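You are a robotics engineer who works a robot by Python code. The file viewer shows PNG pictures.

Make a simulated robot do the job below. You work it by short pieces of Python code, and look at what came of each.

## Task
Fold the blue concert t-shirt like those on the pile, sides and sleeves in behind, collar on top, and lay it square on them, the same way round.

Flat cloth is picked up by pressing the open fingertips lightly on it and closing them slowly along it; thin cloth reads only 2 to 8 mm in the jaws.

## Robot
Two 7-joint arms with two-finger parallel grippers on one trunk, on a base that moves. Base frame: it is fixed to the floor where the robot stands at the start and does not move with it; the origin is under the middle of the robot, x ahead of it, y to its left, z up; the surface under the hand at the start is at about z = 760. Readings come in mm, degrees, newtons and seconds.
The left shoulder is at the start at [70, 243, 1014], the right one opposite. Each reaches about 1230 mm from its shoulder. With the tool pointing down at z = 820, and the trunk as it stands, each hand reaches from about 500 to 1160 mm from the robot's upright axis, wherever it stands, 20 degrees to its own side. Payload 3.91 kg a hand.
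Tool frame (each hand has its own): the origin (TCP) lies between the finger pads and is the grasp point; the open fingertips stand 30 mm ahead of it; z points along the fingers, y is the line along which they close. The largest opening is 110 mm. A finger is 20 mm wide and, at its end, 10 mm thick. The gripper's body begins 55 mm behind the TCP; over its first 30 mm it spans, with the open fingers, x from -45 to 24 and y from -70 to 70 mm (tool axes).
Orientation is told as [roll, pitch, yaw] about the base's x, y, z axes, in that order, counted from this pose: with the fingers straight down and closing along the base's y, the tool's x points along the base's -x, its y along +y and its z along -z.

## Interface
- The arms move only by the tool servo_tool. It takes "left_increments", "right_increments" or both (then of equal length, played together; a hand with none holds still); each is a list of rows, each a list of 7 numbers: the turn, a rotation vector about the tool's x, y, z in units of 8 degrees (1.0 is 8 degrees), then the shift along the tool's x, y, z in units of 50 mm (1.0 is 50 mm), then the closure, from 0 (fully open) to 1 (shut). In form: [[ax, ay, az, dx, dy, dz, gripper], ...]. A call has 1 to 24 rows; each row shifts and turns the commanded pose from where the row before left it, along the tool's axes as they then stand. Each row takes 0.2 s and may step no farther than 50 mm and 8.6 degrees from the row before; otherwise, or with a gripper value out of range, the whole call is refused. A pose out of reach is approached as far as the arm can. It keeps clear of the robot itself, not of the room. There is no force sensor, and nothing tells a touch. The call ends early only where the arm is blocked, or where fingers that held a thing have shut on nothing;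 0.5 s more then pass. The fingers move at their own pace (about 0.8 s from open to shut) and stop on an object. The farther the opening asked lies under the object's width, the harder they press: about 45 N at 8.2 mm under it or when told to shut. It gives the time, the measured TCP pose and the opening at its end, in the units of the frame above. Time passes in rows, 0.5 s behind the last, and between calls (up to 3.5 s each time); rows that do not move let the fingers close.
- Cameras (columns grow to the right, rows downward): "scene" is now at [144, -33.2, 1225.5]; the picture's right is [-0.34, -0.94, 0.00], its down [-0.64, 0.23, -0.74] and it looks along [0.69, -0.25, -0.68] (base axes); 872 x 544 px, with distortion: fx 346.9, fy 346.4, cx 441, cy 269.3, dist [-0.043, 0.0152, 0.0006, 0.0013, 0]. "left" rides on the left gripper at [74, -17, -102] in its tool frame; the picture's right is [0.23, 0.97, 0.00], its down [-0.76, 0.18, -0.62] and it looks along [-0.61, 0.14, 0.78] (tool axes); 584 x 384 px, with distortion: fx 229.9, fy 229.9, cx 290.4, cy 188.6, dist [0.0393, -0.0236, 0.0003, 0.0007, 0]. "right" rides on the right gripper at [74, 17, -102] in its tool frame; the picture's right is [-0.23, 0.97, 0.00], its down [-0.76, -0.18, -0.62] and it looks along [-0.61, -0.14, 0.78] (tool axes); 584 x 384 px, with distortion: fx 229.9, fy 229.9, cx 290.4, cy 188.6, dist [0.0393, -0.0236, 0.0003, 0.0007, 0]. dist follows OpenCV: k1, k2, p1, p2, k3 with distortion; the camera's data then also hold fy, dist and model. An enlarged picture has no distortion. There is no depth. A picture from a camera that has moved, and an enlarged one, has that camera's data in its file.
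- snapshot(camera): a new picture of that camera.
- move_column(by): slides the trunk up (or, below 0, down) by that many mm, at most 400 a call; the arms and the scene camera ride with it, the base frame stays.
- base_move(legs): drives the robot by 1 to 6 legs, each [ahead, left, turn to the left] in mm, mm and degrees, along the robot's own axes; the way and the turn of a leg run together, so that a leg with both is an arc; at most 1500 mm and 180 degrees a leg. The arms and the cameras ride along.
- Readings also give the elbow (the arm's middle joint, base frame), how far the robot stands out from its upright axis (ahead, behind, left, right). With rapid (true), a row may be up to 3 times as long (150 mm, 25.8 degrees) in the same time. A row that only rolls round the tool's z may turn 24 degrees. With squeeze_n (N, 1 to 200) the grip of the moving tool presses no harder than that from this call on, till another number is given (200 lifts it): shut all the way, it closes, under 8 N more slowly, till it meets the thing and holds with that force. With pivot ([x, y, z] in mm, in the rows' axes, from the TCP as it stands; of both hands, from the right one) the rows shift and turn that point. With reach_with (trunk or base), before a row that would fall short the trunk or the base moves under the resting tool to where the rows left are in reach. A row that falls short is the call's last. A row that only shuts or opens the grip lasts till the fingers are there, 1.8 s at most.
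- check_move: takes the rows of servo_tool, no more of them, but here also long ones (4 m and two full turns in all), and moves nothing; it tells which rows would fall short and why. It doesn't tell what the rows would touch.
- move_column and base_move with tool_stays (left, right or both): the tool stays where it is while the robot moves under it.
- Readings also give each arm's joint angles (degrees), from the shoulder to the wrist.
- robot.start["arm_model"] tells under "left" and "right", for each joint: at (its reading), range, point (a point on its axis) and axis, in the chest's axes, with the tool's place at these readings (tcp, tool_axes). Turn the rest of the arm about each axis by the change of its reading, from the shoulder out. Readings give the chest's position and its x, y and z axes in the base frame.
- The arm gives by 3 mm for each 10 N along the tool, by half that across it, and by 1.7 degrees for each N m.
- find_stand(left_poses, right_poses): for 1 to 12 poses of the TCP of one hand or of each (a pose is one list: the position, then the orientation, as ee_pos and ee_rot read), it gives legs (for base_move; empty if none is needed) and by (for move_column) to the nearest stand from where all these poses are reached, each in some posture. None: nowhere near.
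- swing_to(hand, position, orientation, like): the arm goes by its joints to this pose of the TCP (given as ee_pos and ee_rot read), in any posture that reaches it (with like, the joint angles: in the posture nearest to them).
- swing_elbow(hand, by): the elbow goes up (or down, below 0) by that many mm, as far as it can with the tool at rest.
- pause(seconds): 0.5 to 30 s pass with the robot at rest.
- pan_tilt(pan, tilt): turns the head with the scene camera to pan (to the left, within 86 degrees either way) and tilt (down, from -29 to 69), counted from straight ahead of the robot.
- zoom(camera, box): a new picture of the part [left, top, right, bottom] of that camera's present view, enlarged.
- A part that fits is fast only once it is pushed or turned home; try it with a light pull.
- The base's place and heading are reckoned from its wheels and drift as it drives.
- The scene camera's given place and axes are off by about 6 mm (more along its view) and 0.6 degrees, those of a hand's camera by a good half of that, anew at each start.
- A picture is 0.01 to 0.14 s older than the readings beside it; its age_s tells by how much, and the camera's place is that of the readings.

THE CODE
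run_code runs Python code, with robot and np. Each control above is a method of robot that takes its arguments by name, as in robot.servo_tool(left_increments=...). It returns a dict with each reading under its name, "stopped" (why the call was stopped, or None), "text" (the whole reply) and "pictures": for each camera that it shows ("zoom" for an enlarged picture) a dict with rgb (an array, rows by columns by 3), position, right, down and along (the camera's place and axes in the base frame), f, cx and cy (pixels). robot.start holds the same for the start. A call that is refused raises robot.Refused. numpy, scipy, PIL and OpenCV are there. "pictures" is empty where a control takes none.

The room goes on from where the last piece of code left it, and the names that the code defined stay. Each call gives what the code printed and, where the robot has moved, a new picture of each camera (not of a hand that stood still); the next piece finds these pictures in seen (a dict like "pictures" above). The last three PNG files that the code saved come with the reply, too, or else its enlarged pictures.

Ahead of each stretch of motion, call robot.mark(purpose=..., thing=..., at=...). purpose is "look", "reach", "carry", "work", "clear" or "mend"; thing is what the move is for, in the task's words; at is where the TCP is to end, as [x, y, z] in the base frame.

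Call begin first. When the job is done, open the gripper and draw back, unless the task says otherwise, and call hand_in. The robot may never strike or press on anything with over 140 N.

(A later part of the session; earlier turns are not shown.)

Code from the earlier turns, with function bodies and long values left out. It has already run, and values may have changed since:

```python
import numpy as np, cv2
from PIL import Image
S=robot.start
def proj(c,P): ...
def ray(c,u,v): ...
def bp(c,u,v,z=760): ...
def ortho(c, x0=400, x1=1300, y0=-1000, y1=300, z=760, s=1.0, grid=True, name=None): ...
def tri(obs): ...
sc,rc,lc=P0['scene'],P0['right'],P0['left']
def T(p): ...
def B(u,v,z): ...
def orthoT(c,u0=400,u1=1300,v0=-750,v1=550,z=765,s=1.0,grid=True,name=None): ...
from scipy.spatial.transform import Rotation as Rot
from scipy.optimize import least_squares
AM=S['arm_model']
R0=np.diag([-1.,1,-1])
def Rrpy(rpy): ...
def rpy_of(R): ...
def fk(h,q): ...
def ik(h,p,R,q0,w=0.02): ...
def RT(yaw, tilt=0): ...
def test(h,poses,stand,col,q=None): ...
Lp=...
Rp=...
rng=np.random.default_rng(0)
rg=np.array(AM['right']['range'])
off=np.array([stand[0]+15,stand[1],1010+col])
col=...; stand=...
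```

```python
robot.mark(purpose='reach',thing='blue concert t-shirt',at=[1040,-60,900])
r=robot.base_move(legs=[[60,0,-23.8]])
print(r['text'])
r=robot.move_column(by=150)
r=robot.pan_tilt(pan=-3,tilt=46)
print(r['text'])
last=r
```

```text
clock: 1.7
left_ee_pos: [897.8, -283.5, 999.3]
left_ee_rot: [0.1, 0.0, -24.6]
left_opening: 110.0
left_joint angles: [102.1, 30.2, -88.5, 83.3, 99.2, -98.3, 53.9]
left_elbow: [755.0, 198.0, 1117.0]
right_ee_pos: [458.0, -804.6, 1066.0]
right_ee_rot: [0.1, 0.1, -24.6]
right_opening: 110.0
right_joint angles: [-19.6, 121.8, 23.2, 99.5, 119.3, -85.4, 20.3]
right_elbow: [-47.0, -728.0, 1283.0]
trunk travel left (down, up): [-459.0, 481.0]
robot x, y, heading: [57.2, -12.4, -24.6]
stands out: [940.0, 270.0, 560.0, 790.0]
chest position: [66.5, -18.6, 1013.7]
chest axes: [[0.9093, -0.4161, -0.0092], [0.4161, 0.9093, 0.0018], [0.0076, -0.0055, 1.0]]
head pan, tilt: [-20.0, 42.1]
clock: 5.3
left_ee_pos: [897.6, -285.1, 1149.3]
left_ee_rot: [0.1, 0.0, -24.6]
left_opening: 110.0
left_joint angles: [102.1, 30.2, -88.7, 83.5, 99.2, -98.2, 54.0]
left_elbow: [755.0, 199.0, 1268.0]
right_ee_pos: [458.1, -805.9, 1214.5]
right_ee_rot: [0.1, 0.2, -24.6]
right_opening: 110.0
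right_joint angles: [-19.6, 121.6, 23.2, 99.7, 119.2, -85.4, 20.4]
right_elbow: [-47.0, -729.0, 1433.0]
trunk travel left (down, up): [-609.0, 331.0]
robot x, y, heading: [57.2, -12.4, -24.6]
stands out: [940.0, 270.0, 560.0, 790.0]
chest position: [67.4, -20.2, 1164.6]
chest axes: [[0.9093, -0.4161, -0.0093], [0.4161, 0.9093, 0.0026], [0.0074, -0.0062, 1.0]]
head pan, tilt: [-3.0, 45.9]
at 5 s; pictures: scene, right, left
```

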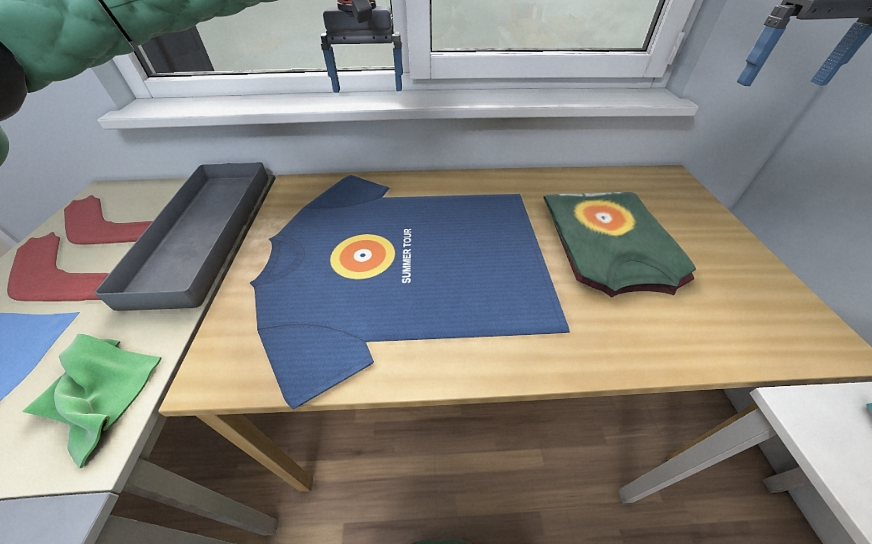

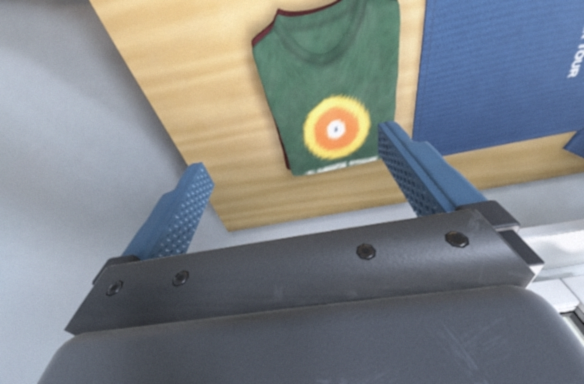

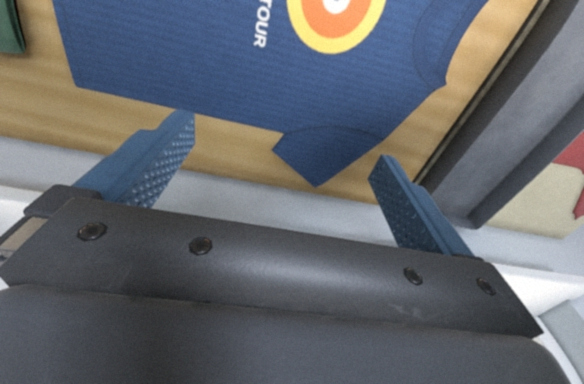

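```python
P1=dict(seen)
orthoT(P1['scene'],u0=200,u1=1300,v0=-950,v1=600,s=0.9,name='t1.png')
orthoT(P1['left'],name='t2.png')
orthoT(P1['right'],z=790,name='t3.png')
s1=P1['scene']
for px in [(751,391),(872,381),(872,544)]: print('white table',T(bp(s1,*px,z=760)).round(0))
print('white leg',T(bp(s1,622,500,z=0)).round(0))
p,res=tri([(sc,779,84),(s1,697,104)]); print('sill corner',T(p).round(0),res)
p,res=tri([(sc,165,72),(s1,98,120)]); print('sill corner L',T(p).round(0),res)
p,res=tri([(s1,362,255.5),(P1['left'],336,0),(sc,402.3,211.3)]); print('logo',T(p).round(0),res)
p,res=tri([(s1,602.5,216.5),(P1['right'],336,129)]); print('plogo',T(p).round(0),res)
```

```text
white table [ 436. -587.  760.]
white table [ 439. -828.  760.]
white table [ 217. -599.  760.]
white leg [ 390. -620.    0.]
sill corner [1192. -807.  984.] [7. 7.]
sill corner L [1233.  922.  976.] [8.4 8.4]
logo [844. 161. 764.] [1.1 5.  6.1]
plogo [ 923. -483.  793.] [0.6 0.6]
at 5 s; pictures: t1.png, t2.png, t3.png
```

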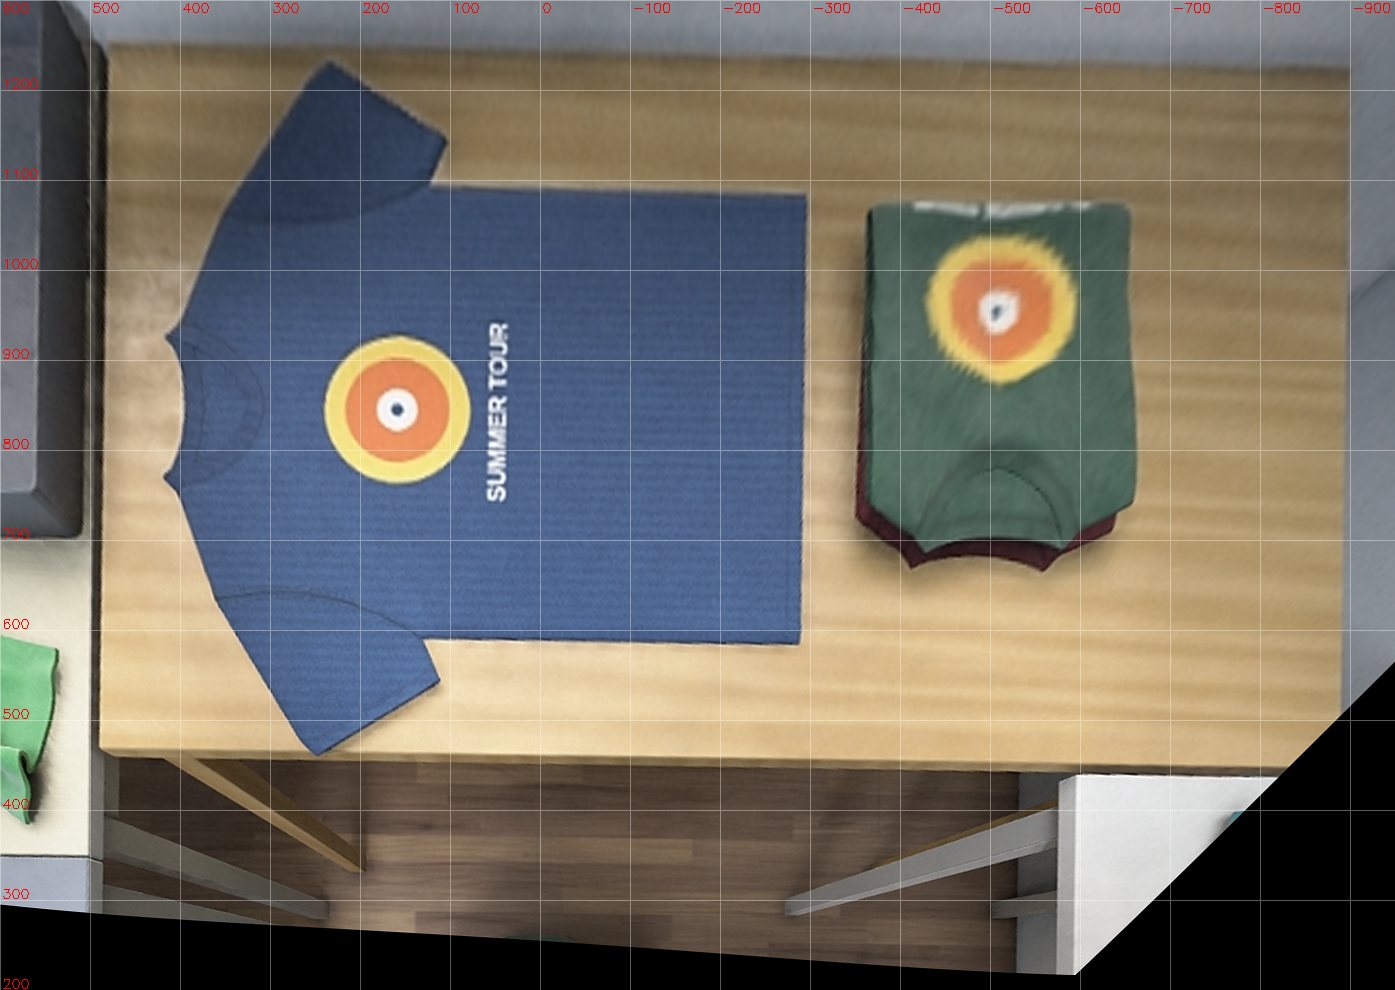

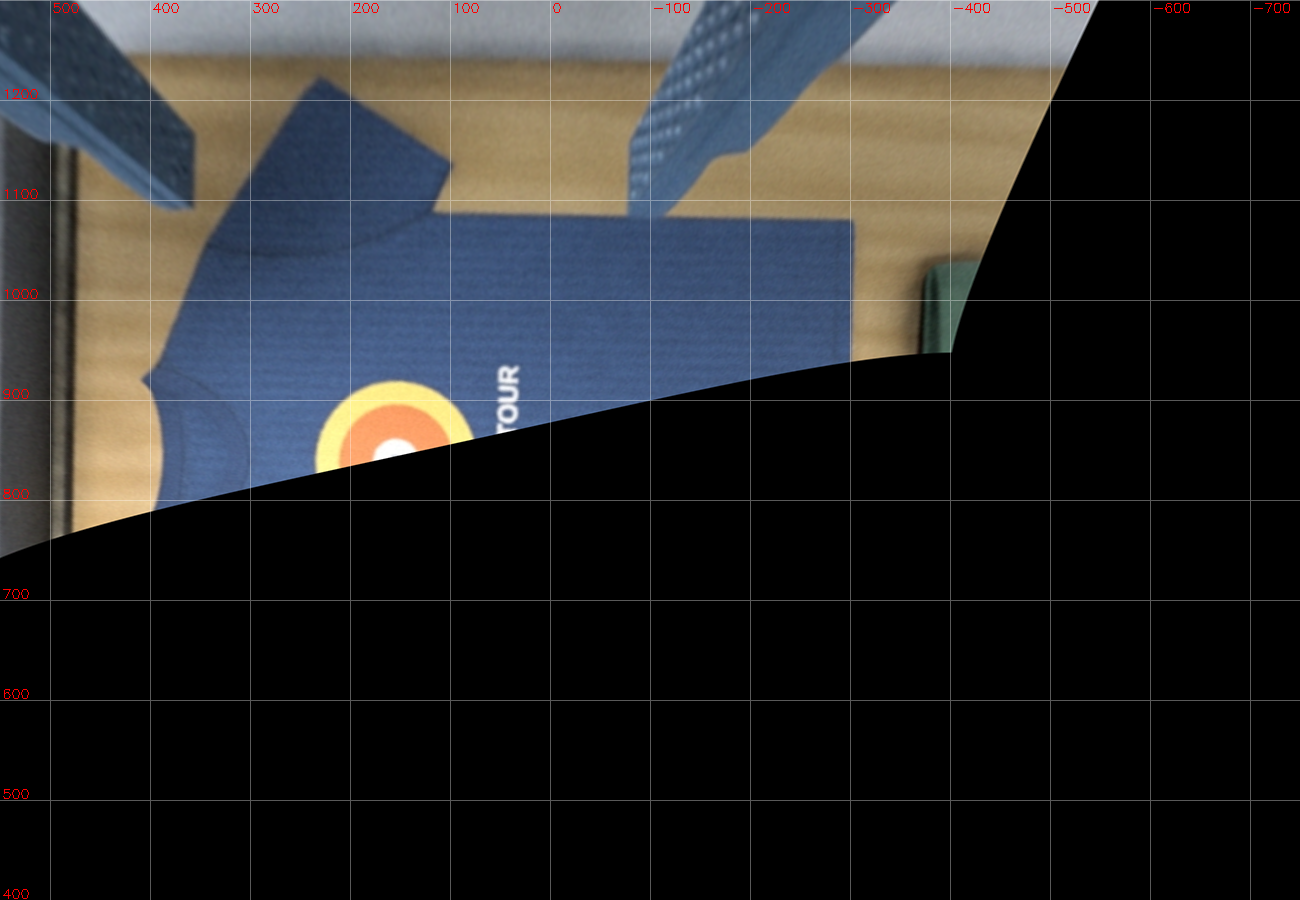

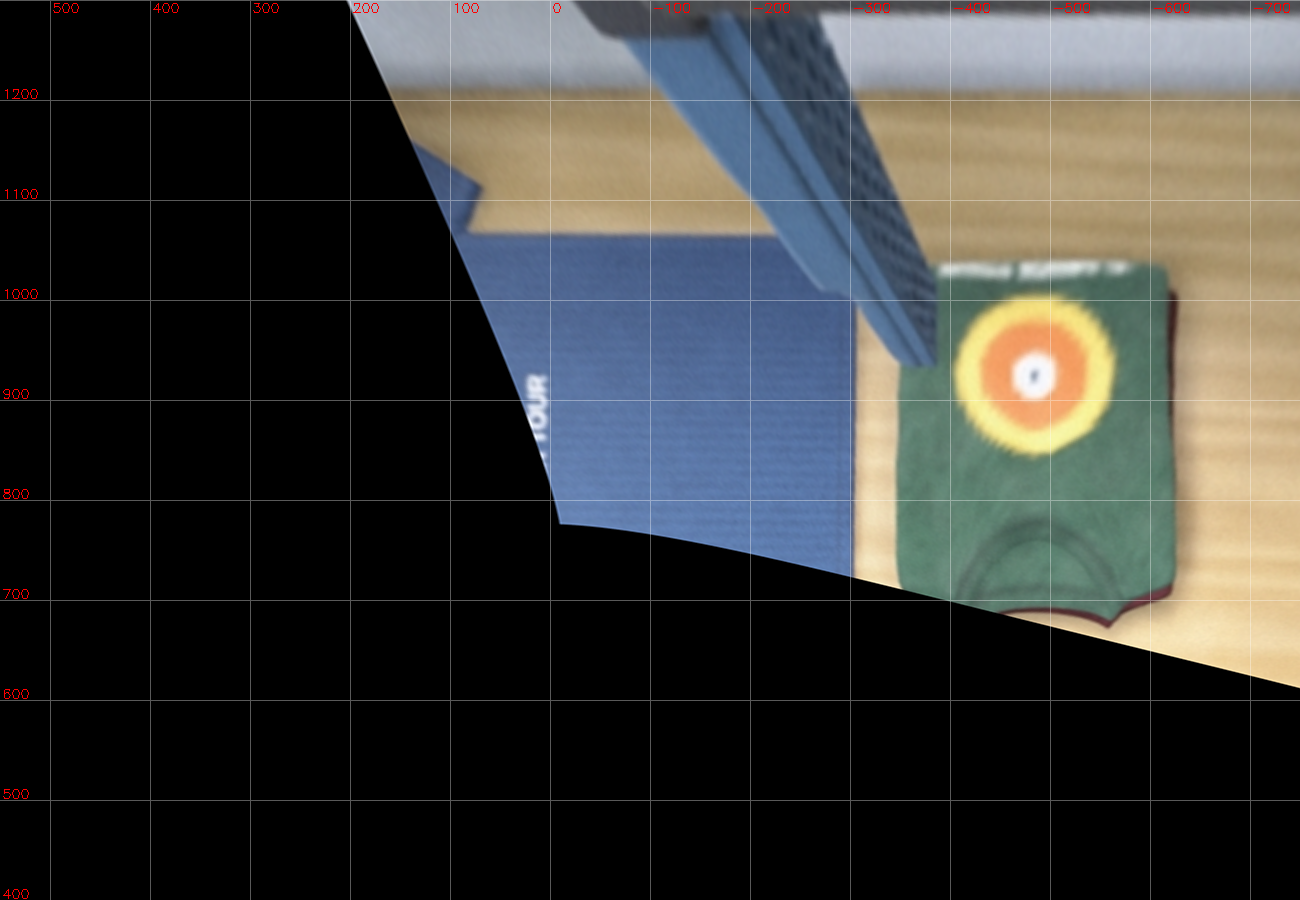

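```python
TH=np.radians(-24.6)
U=np.array([np.cos(TH),np.sin(TH),0]); V=np.array([-np.sin(TH),np.cos(TH),0])
def RB(yaw,tilt=0): return Rot.from_euler('z',TH).as_matrix()@RT(yaw,tilt)
from scipy.spatial.transform import Slerp
def cur(h,r=None):
    r=r or last
    return np.array(r[h+'_ee_pos'],float),Rrpy(r[h+'_ee_rot'])
def g_of(mm): return float(np.clip(1-mm/110,0,1))
def rows_from(p,R,path):
    out=[]
    for q,Q,g in path:
        out.append([*(np.degrees(Rot.from_matrix(R.T@Q).as_rotvec())/8),*(R.T@(q-p)/50),g]); p,R=q,Q
    return [[float(x) for x in w] for w in out]
def seg(p,R,q,Q,n,g0,g1=None,ease=True):
    g1=g0 if g1 is None else g1
    sl=Slerp([0,1],Rot.from_matrix([R,Q])); out=[]
    for i in range(1,n+1):
        t=i/n; s=0.5*t+0.5*(3*t*t-2*t**3) if ease else t
        out.append((p+(q-p)*s,sl(s).as_matrix(),g0+(g1-g0)*t))
    return out
def show(r):
    print('t',r['clock'],'stopped',r['stopped'])
    for h in ('left','right'):
        p,R=cur(h,r); Rt=Rot.from_euler('z',-TH).as_matrix()@R
        print(h,'uvz',T(p).round(1),'rpyT',rpy_of(Rt).round(1),'open',r[h+'_opening'],'q',np.round(r[h+'_joint angles']),'elb',T(r[h+'_elbow']).round(0))
CMD={}
def go(L=None,Rr=None,check=False,fromcmd=False,**kw):
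    global last
    a={}
    for h,path in (('left',L),('right',Rr)):
        if path is not None:
            st=CMD[h] if fromcmd else cur(h)
            a[h+'_increments']=rows_from(*st,path)
    if check:
        print(robot.check_move(**a)['text']); return
    r=robot.servo_tool(**a,**kw); last=r
    for h,path in (('left',L),('right',Rr)):
        if path is not None: CMD[h]=path[-1][:2]
    show(r); return r
def chest(r=None):
    r=r or last
    return np.array(r['chest position']),np.array(r['chest axes']).T
print(last['chest axes'])
cp=np.array(last['chest position']); Rc=Rot.from_euler('z',last['robot x, y, heading'][2],degrees=True).as_matrix()
tgt=B(980,-262,870)
qR,e=ik('right',Rc.T@(tgt-cp),Rc.T@RB(90),np.array([85,38,-93,80,88,-83,-44.])); print(qR.round(0),e)
q0=np.array(last['right_joint angles'])
for t in np.linspace(0,1,7):
    p,R,pts=fk('right',q0+(qR-q0)*t); print(T(cp+Rc@p).round(0),T(cp+Rc@pts[3]).round(0),R[:,2].round(2))
orthoT(P1['scene'],u0=430,u1=1270,v0=-350,v1=500,s=1.2,name='t1.png')
pL=seg(*cur('left'),B(980,365,870),RB(-90),14,0,g_of(60))
go(L=pL,check=True)
```

```text
[[0.9093, -0.4161, -0.0093], [0.4161, 0.9093, 0.0026], [0.0074, -0.0062, 1.0]]
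[ 84.  39. -93.  78.  88. -83. -51.] 0.0008086196956475433
[ 741. -540. 1231.] [ 259. -683. 1436.] [ 0.01 -0.   -1.  ]
[ 686. -698. 1158.] [ 172. -744. 1335.] [ 0.08  0.11 -0.99]
[ 673. -748. 1023.] [ 157. -770. 1205.] [ 0.09  0.25 -0.96]
[ 725. -690.  892.] [ 216. -760. 1091.] [ 0.05  0.37 -0.93]
[ 816. -556.  818.] [ 330. -715. 1030.] [-0.03  0.38 -0.92]
[ 907. -397.  815.] [ 462. -640. 1042.] [-0.08  0.26 -0.96]
[ 980. -262.  870.] [ 571. -543. 1126.] [-0.  0. -1.]
every row is in reach
at 5 s; pictures: scene, t1.png
```

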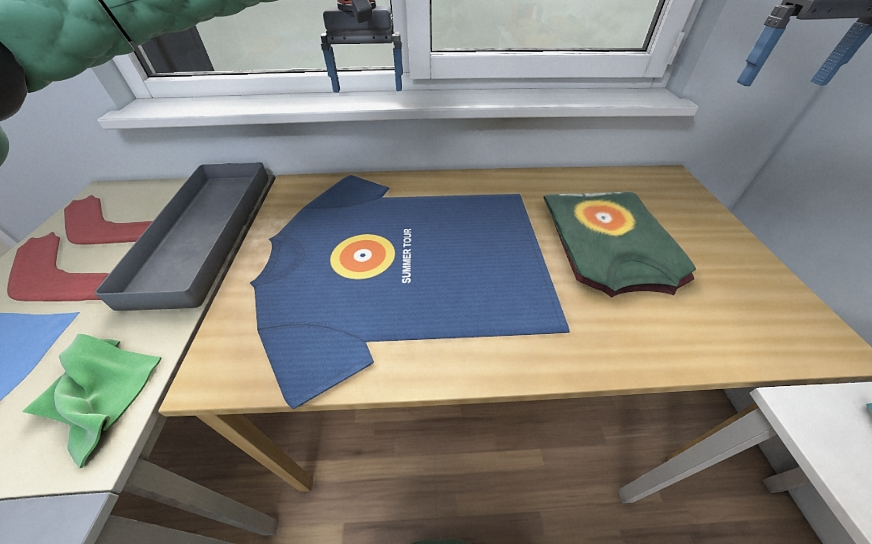

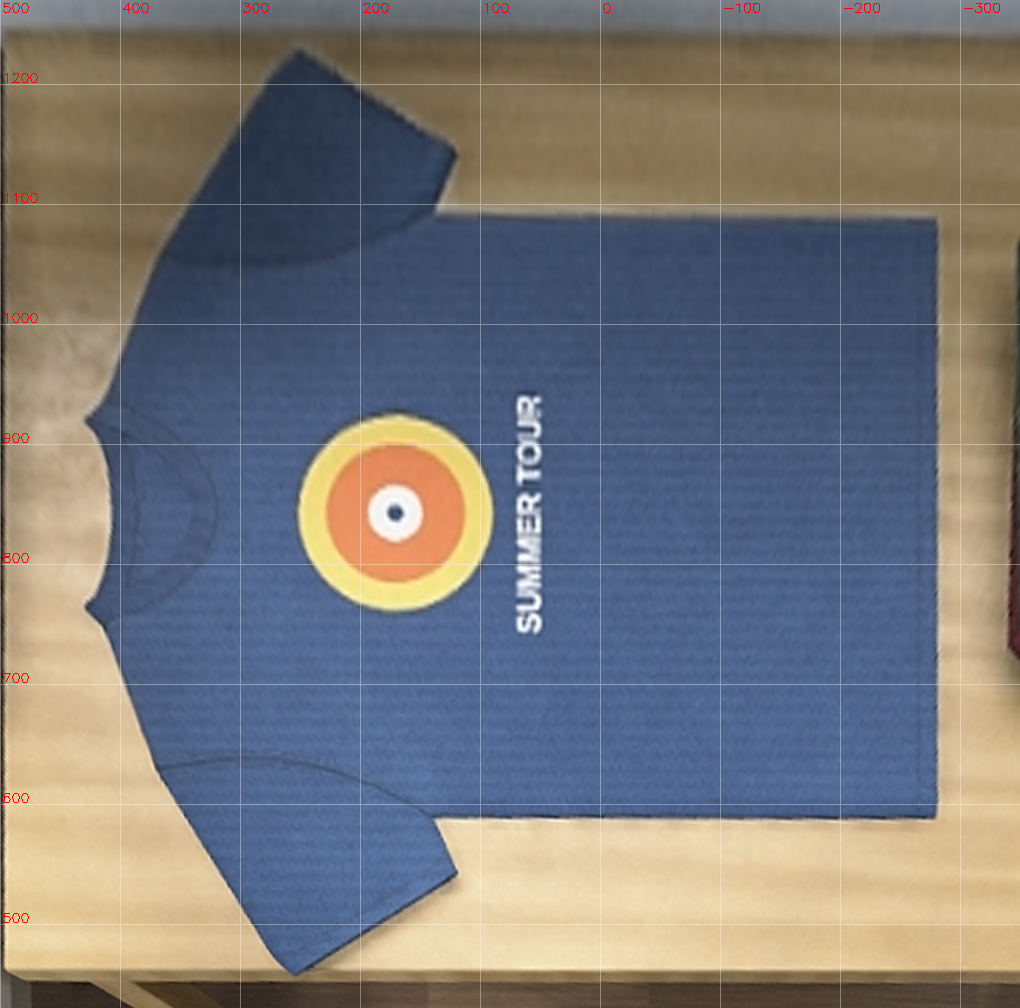

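```python
pR=seg(*cur('right'),B(980,-260,870),RB(90),16,0,g_of(60))
pL=seg(*cur('left'),B(980,368,870),RB(-90),16,0,g_of(60))
go(L=pL,Rr=pR,check=True)
```

```text
right hand would fall short: row 14, 15, 16 (row 14: joint 1, 2 at its end (1 is at the shoulder); short by 8.0 mm and 1.0 degrees; another posture of the arm reaches the last pose; with reach_with the robot looks for a place from which the rows are in reach)
at 5 s; pictures: scene
```

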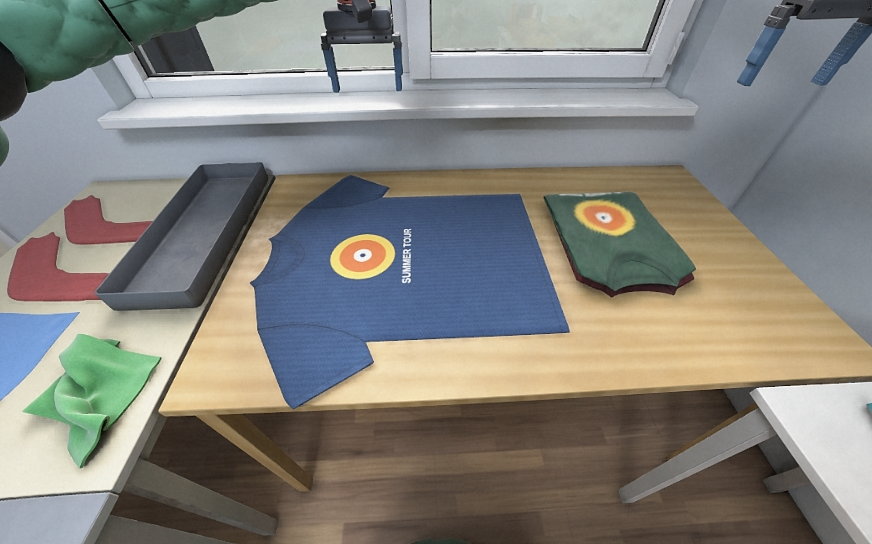

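```python
robot.mark(purpose='reach',thing='blue concert t-shirt, far side fold line at hem and shoulder',at=B(980,-260,850).tolist())
tgt=B(935,-300,990)
qR,e=ik('right',Rc.T@(tgt-cp),Rc.T@RB(80),np.array([92,42,-92,88,92,-88,-40.])); print(qR.round(0),e)
r=robot.swing_to(hand='right',position=tgt.tolist(),orientation=rpy_of(RB(80)).tolist(),like=qR.tolist()); last=r; show(r)
pR=seg(*cur('right'),B(980,-260,850),RB(90),15,0,g_of(60))
pL=seg(*cur('left'),B(980,368,850),RB(-90),15,0,g_of(60))
r=go(L=pL,Rr=pR)
```

```text
[ 92.  46. -93.  87.  92. -89. -40.] 0.00013825171265534147
t 13.8 stopped None
left uvz [ 934.6  114.8 1149. ] rpyT [0.1 0.  0. ] open 110.0 q [102.  30. -89.  84.  99. -98.  54.] elb [ 604.  495. 1268.]
right uvz [ 934.6 -299.7  989.8] rpyT [ 0.2  0.  80.1] open 110.0 q [ 91.  47. -88.  89.  90. -92. -39.] elb [ 524. -601. 1171.]
t 18.0 stopped None
left uvz [978.6 368.5 851.1] rpyT [ -0.2   0.1 -89.7] open 60.0 q [ 84.  45. -93.  78.  87. -82. -56.] elb [ 535.  611. 1124.]
right uvz [ 980.5 -260.2  850.7] rpyT [-0.4  0.1 89.9] open 60.0 q [ 83.  40. -91.  80.  85. -83. -50.] elb [ 564. -549. 1112.]
at 18 s; pictures: scene, right, left
```

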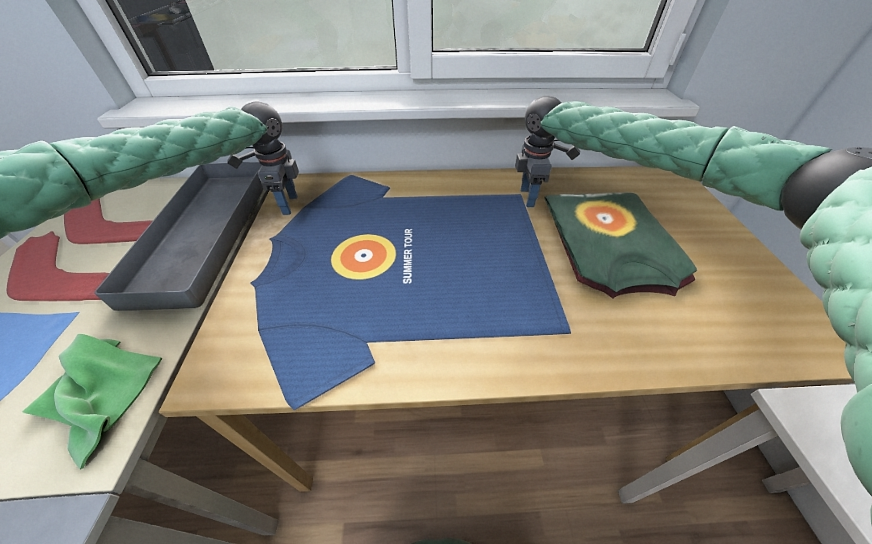

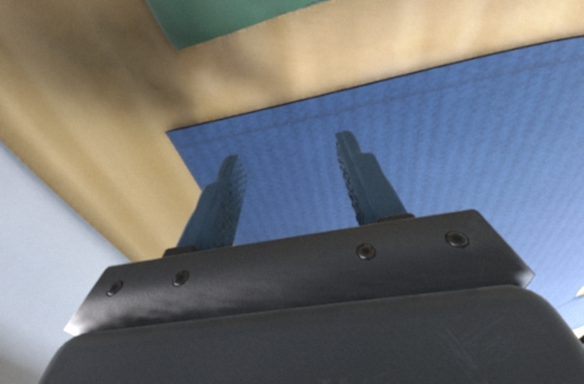

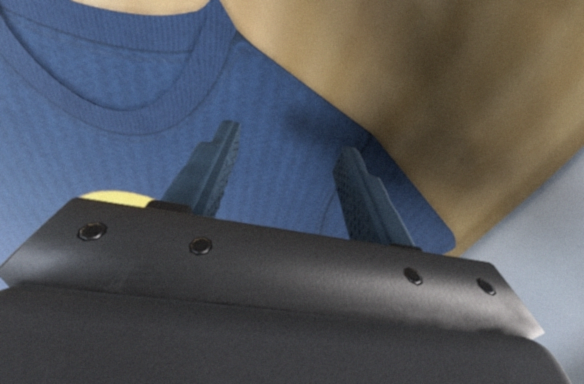

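```python
P2=dict(seen)
orthoT(P2['left'],u0=780,u1=1150,v0=200,v1=480,s=2.4,name='t1.png')
orthoT(P2['right'],u0=780,u1=1150,v0=-400,v1=-120,s=2.4,name='t2.png')
p,res=tri([(P2['right'],166,132),(P1['left'],76,86),(s1,519.5,194.5)]); print('far hem corner',T(p).round(0),res)
p,res=tri([(P2['left'],372,134),(P1['left'],412,116)]); print('far shoulder',T(p).round(0),res)
print(T(bp(P2['right'],166,132,763)),T(bp(P2['left'],372,134,763)))
```

```text
far hem corner [1080. -278.  772.] [3.4 2.4 4.2]
far shoulder [1005.  383.  800.] [27.2 27.2]
[1089.52723349 -273.17446352  763.        ] [1052.24437257  371.32385286  763.        ]
at 18 s; pictures: t1.png, t2.png
```

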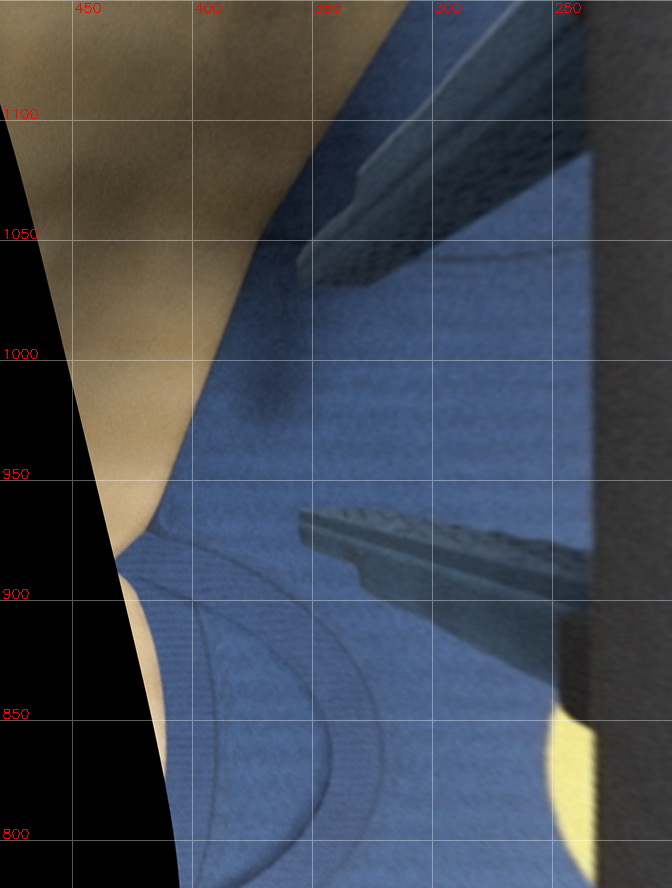

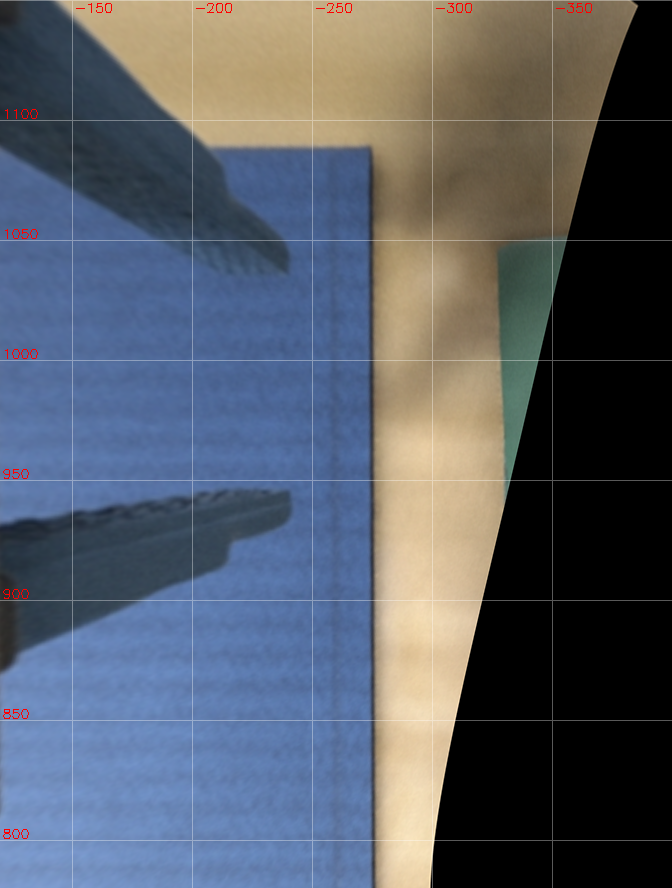

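```python
robot.mark(purpose='reach',thing='blue concert t-shirt, far side fold line',at=B(979,-256,790).tolist())
g=g_of(60)
def down(h,u,v,z,yaw,g):
    p,R=cur(h)
    a=seg(p,R,B(u,v,z+10),RB(yaw),4,g)
    return a+seg(a[-1][0],a[-1][1],B(u,v,z),RB(yaw),3,g)
r=go(L=down('left',977,368,790,-90,g),Rr=down('right',979,-256,790,90,g))
```

```text
t 19.6 stopped None
left uvz [977.  367.7 792.1] rpyT [  0.2   0.1 -90.2] open 60.0 q [ 81.  44. -95.  77.  86. -77. -57.] elb [ 538.  605. 1099.]
right uvz [ 979.1 -255.9  791.5] rpyT [ 0.1  0.2 89.9] open 60.0 q [ 80.  39. -93.  78.  84. -79. -50.] elb [ 567. -539. 1085.]
at 20 s; pictures: scene, right, left
```

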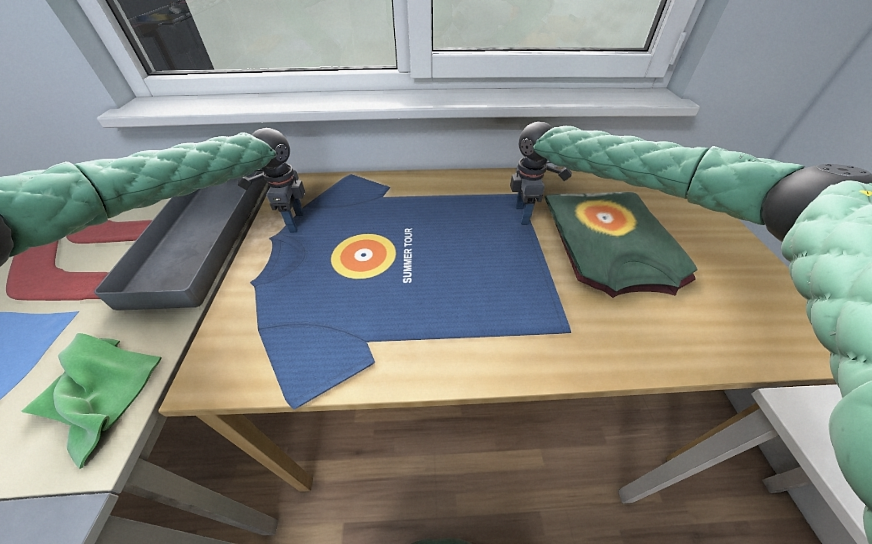

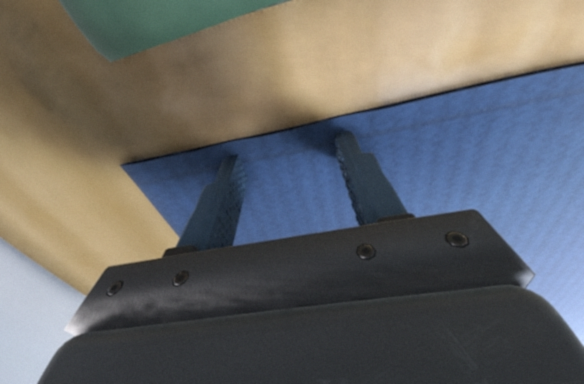

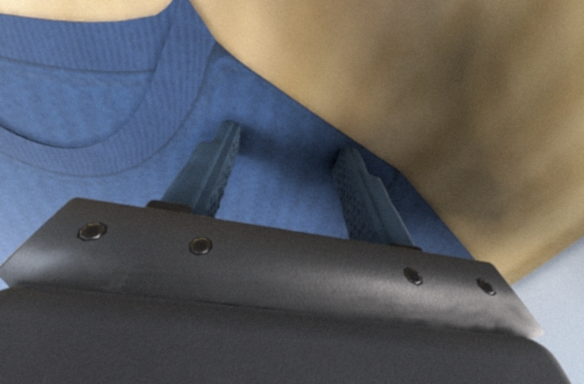

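```python
za=robot.zoom(camera='right',box=[200,95,390,215])
zb=robot.zoom(camera='left',box=[200,85,390,205])
```

```text
at 20 s; pictures: 022_zoom.png, 023_zoom.png
```

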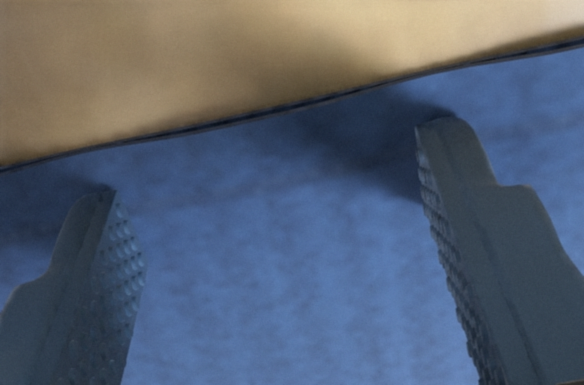

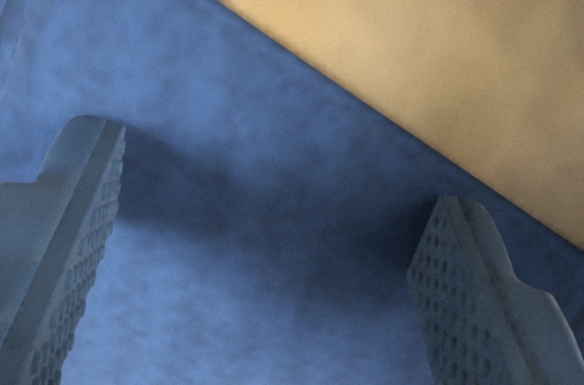

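```python
robot.mark(purpose='work',thing='blue concert t-shirt, pinch the far side fold line',at=B(952,-256,790).tolist())
def pinch(u,v,z,yaw,du,dv=0,w=60):
    out=[(B(u,v,z),RB(yaw),g_of(w))]
    ws=list(np.linspace(w,12,9)[1:])+[0,0]
    for x in ws:
        f=(w-max(x,5))/(w-5)
        out.append((B(u+du*f,v+dv*f,z),RB(yaw),g_of(x)))
    return out
r=go(L=pinch(977,368,789,-90,-27),Rr=pinch(979,-256,789,90,-27),fromcmd=True)
za=robot.zoom(camera='right',box=[200,85,390,215])
zb=robot.zoom(camera='left',box=[200,85,390,215])
```

```text
t 22.1 stopped None
left uvz [951.6 368.  791.9] rpyT [  0.2  -0.4 -90.1] open 3.8 q [ 81.  46. -94.  81.  85. -77. -55.] elb [ 523.  622. 1098.]
right uvz [ 953.3 -255.7  791.8] rpyT [-0.1 -0.2 90.1] open 4.3 q [ 79.  41. -92.  82.  83. -79. -48.] elb [ 553. -557. 1084.]
at 22 s; pictures: scene, right, left, 025_zoom.png, 026_zoom.png
```

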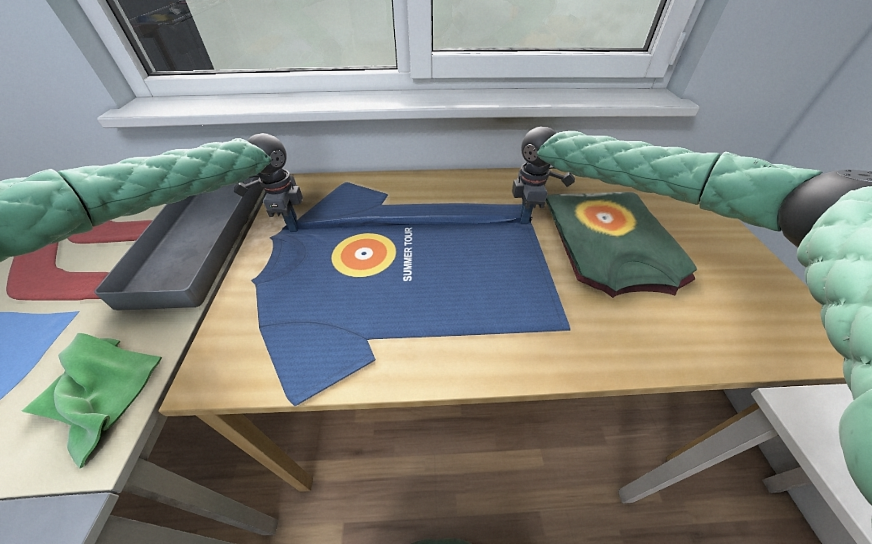

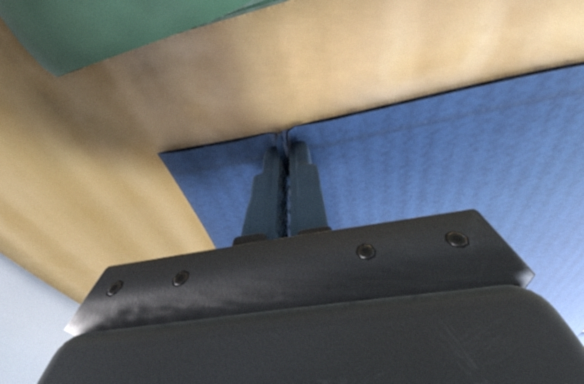

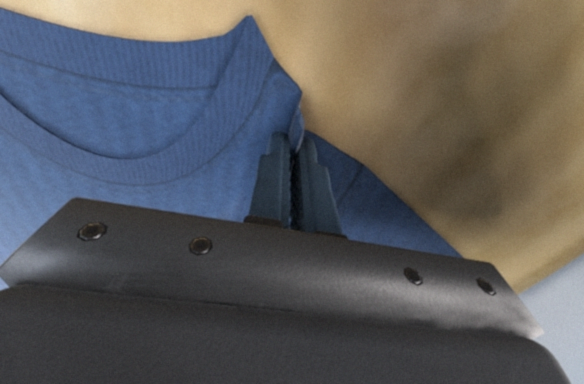

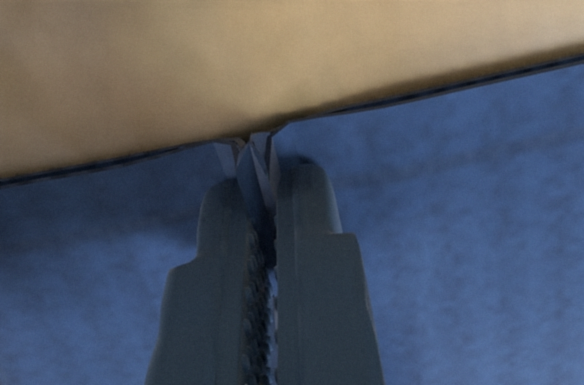

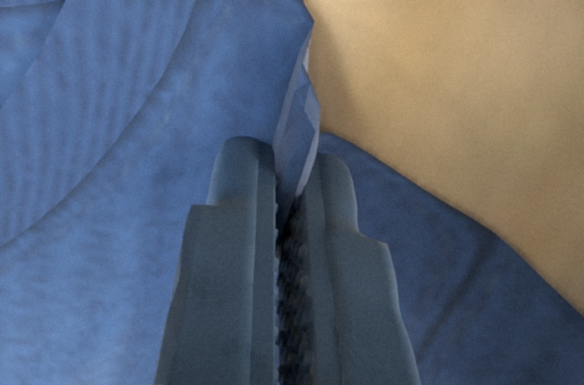

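```python
robot.mark(purpose='work',thing='blue concert t-shirt, fold the far side and sleeve in behind',at=B(722,-258,1045).tolist())
def curve(pts,n,ease=True):
    # pts: rows of (u,v,z,yaw,tilt); smooth resampling by arc length
    from scipy.interpolate import PchipInterpolator
    pts=np.array(pts,float); d=np.r_[0,np.cumsum(np.linalg.norm(np.diff(pts[:,:3],axis=0),axis=1)+2*np.abs(np.diff(pts[:,3:],axis=0)).max(1))]
    f=PchipInterpolator(d/d[-1],pts); t=np.arange(1,n+1)/n
    s=0.5*t+0.5*(3*t*t-2*t**3) if ease else t
    return f(s)
def mk(c,g): return [(B(*x[:3]),RB(x[3],x[4]),g) for x in c]
c=curve([(952,0,792,0,0),(935,0.5,830,0,0),(850,1,935,0,0),(722,1,1045,0,0)],14)
def pair(c,vl,vr,g,st=2):
    L=mk([(u,vl+st*s,z,-90,t) for u,s,z,_,t in c],g); Rr=mk([(u,vr-st*s,z,90,t) for u,s,z,_,t in c],g)
    return dict(L=L,Rr=Rr)
r=go(**pair(c,368,-256,1.0))
```

```text
t 25.4 stopped None
left uvz [ 721.3  369.4 1042.6] rpyT [ -0.1   0.1 -90.1] open 3.8 q [ 96.  67. -89. 118.  95. -95. -38.] elb [ 377.  737. 1192.]
right uvz [ 722.5 -257.7 1043.6] rpyT [ 0.4  0.3 90.1] open 4.3 q [ 94.  59. -86. 119.  95. -96. -29.] elb [ 440. -673. 1189.]
at 26 s; pictures: scene, right, left
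```

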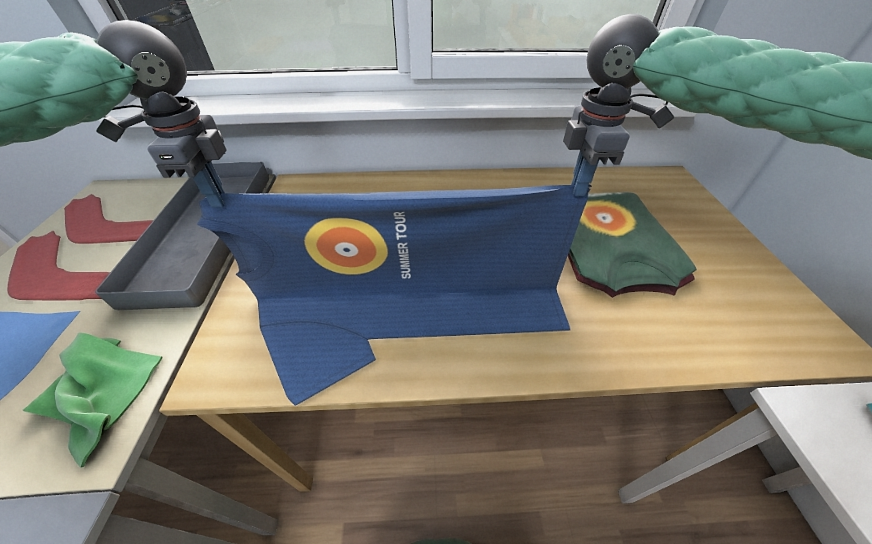

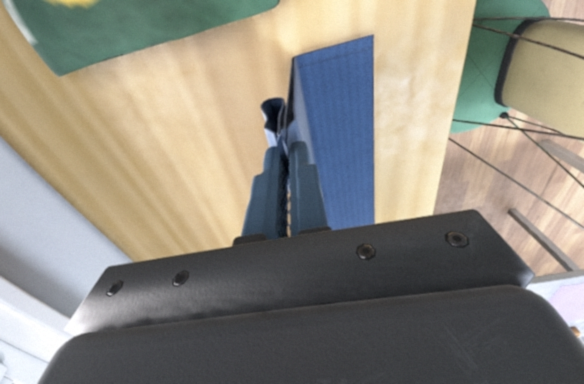

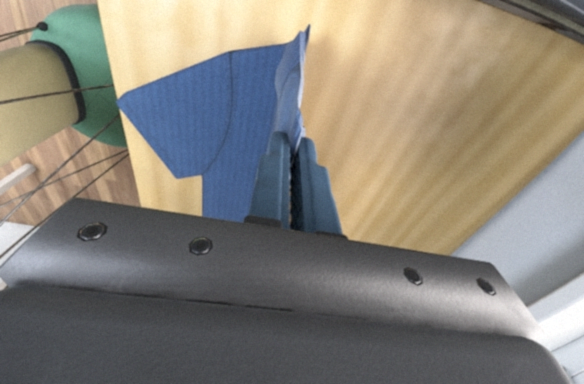

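```python
def tipc(pts,n,ease=True):
    # rows (u_tip, s, z_tip, 0, tilt) -> TCP rows
    c=curve(pts,n,ease); t=np.radians(c[:,4]); c[:,0]+=30*np.sin(t); c[:,2]+=30*np.cos(t); return c
c=tipc([(722,1,1013,0,0),(785,1,978,0,6),(862,1,903,0,18),(925,1,825,0,30),(958,1,776,0,36)],20)
a=pair(c,368,-256,1.0)
go(**a,check=True)
robot.mark(purpose='work',thing='blue concert t-shirt, lay the far side under',at=a['Rr'][-1][0].tolist())
r=go(**a)
```

```text
every row is in reach
t 31.7 stopped None
left uvz [976.1 370.9 799.8] rpyT [-35.8   0.1 -90.3] open 3.8 q [  81.   31.  -97.   50.  103. -109.  -70.] elb [ 606.  500. 1085.]
right uvz [ 976.8 -256.9  800.3] rpyT [35.9  0.1 90. ] open 4.0 q [  80.   26.  -94.   52.  103. -110.  -63.] elb [ 621. -438. 1075.]
at 32 s; pictures: scene, right, left
```

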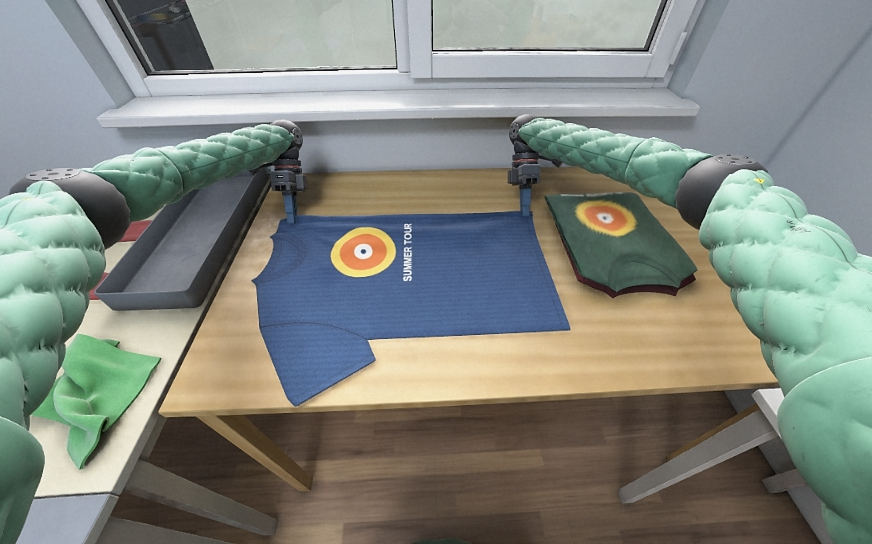

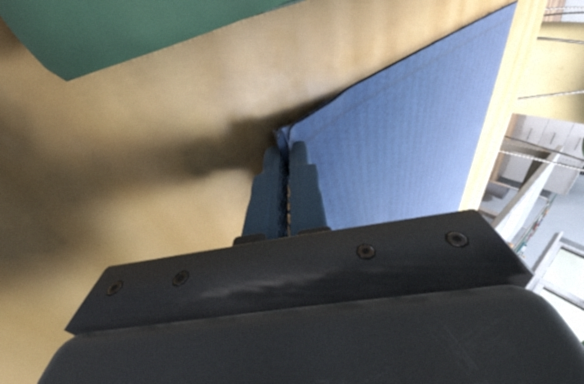

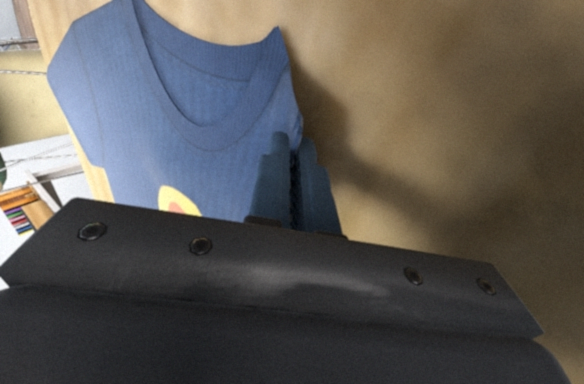

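```python
za=robot.zoom(camera='right',box=[240,50,420,170])
zb=robot.zoom(camera='scene',box=[230,180,590,420])
show(zb) if 'left_ee_pos' in zb else None
orthoT(zb['pictures']['zoom'],u0=430,u1=1100,v0=-350,v1=500,z=767,s=1.2,name='t1.png');
Image.fromarray(za['pictures']['zoom']['rgb']).save('t2.png')
```

```text
at 32 s; pictures: t1.png, t2.png
```

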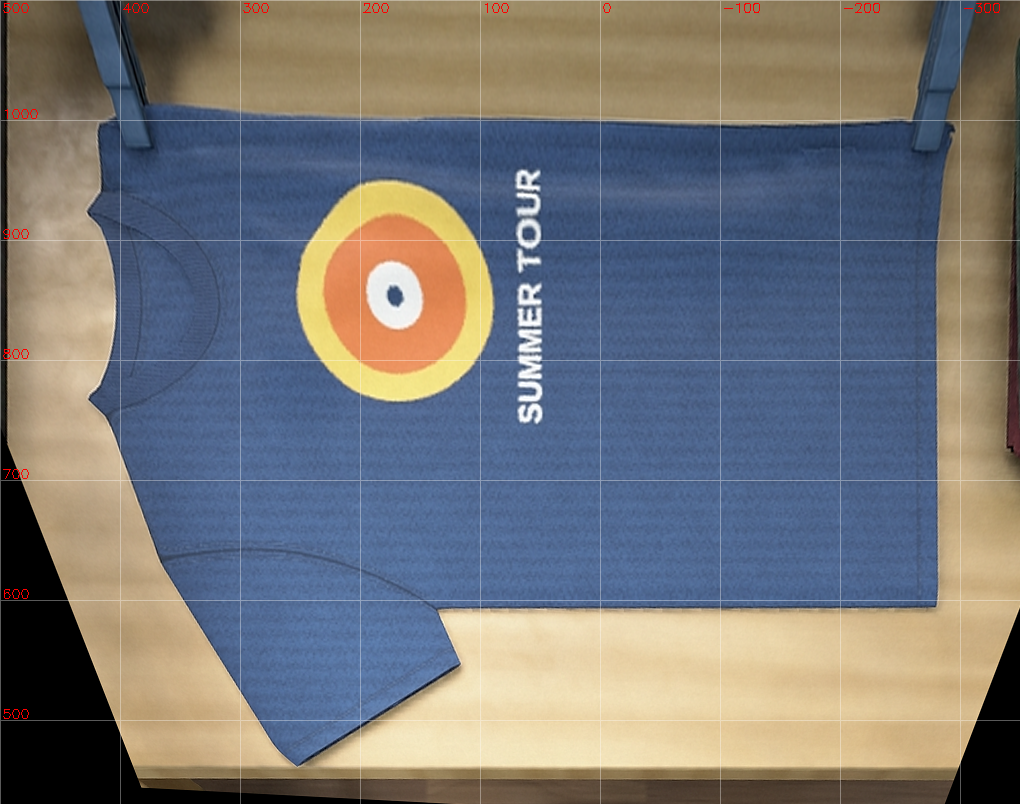

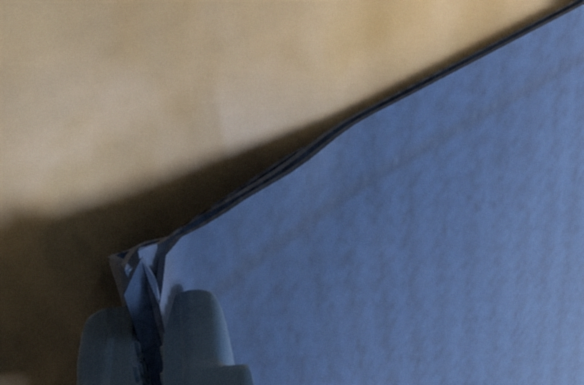

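```python
robot.mark(purpose='clear',thing='blue concert t-shirt, far fold',at=B(1010,-258,830).tolist())
def tip1(u,s,z,t): return (u+30*np.sin(np.radians(t)),s,z+30*np.cos(np.radians(t)),0,t)
rel=[(tip1(958,0.5,777,36),14),(tip1(960,0.5,778,36),24),(tip1(965,0.5,779,36),28),(tip1(976,0.5,780,35),30),(tip1(989,0.5,784,32),32),(tip1(998,0.5,797,27),36),(tip1(998,0.5,820,21),42)]
L=[];Rr=[]
for x,w in rel:
    a=pair([x],368,-256,g_of(w)); L+=a['L']; Rr+=a['Rr']
c=tipc([(998,0.5,820,0,21),(950,0,850,0,13),(830,0,857,0,3),(740,0,842,0,0),(703,0,815,0,0)],11)
for i,x in enumerate(c):
    a=pair([x],368,-256,g_of(min(60,48+6*i))); L+=a['L']; Rr+=a['Rr']
r=go(L=L[:7],Rr=Rr[:7]) if False else None
robot.mark(purpose='reach',thing='blue concert t-shirt, let go of the far fold and go to the near fold line',at=Rr[-1][0].tolist())
r=go(L=L,Rr=Rr)
P3=r['pictures']
orthoT(P3['left'],u0=530,u1=900,v0=200,v1=480,s=2.4,name='t1.png')
orthoT(P3['right'],u0=530,u1=1020,v0=-400,v1=-120,s=2.0,name='t2.png')
zb=robot.zoom(camera='scene',box=[230,180,590,420])
orthoT(zb['pictures']['zoom'],u0=430,u1=1100,v0=-350,v1=500,z=767,s=1.2,name='t3.png');
```

```text
t 36.0 stopped None
left uvz [702.  366.9 845.9] rpyT [ -0.   -0.1 -89.6] open 59.7 q [ 84.  67. -98. 120.  81. -79. -36.] elb [ 373.  738. 1136.]
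right uvz [ 702.4 -256.5  845.2] rpyT [ 0.   0.  89.9] open 60.1 q [ 82.  59. -96. 121.  80. -81. -28.] elb [ 433. -676. 1121.]
Traceback (most recent call last):
  File "code20", line 15, in <module>
    orthoT(P3['left'],u0=530,u1=900,v0=200,v1=480,s=2.4,name='t1.png')
           ~~^^^^^^^^
KeyError: 'left'
at 36 s; pictures: scene, right, left
```

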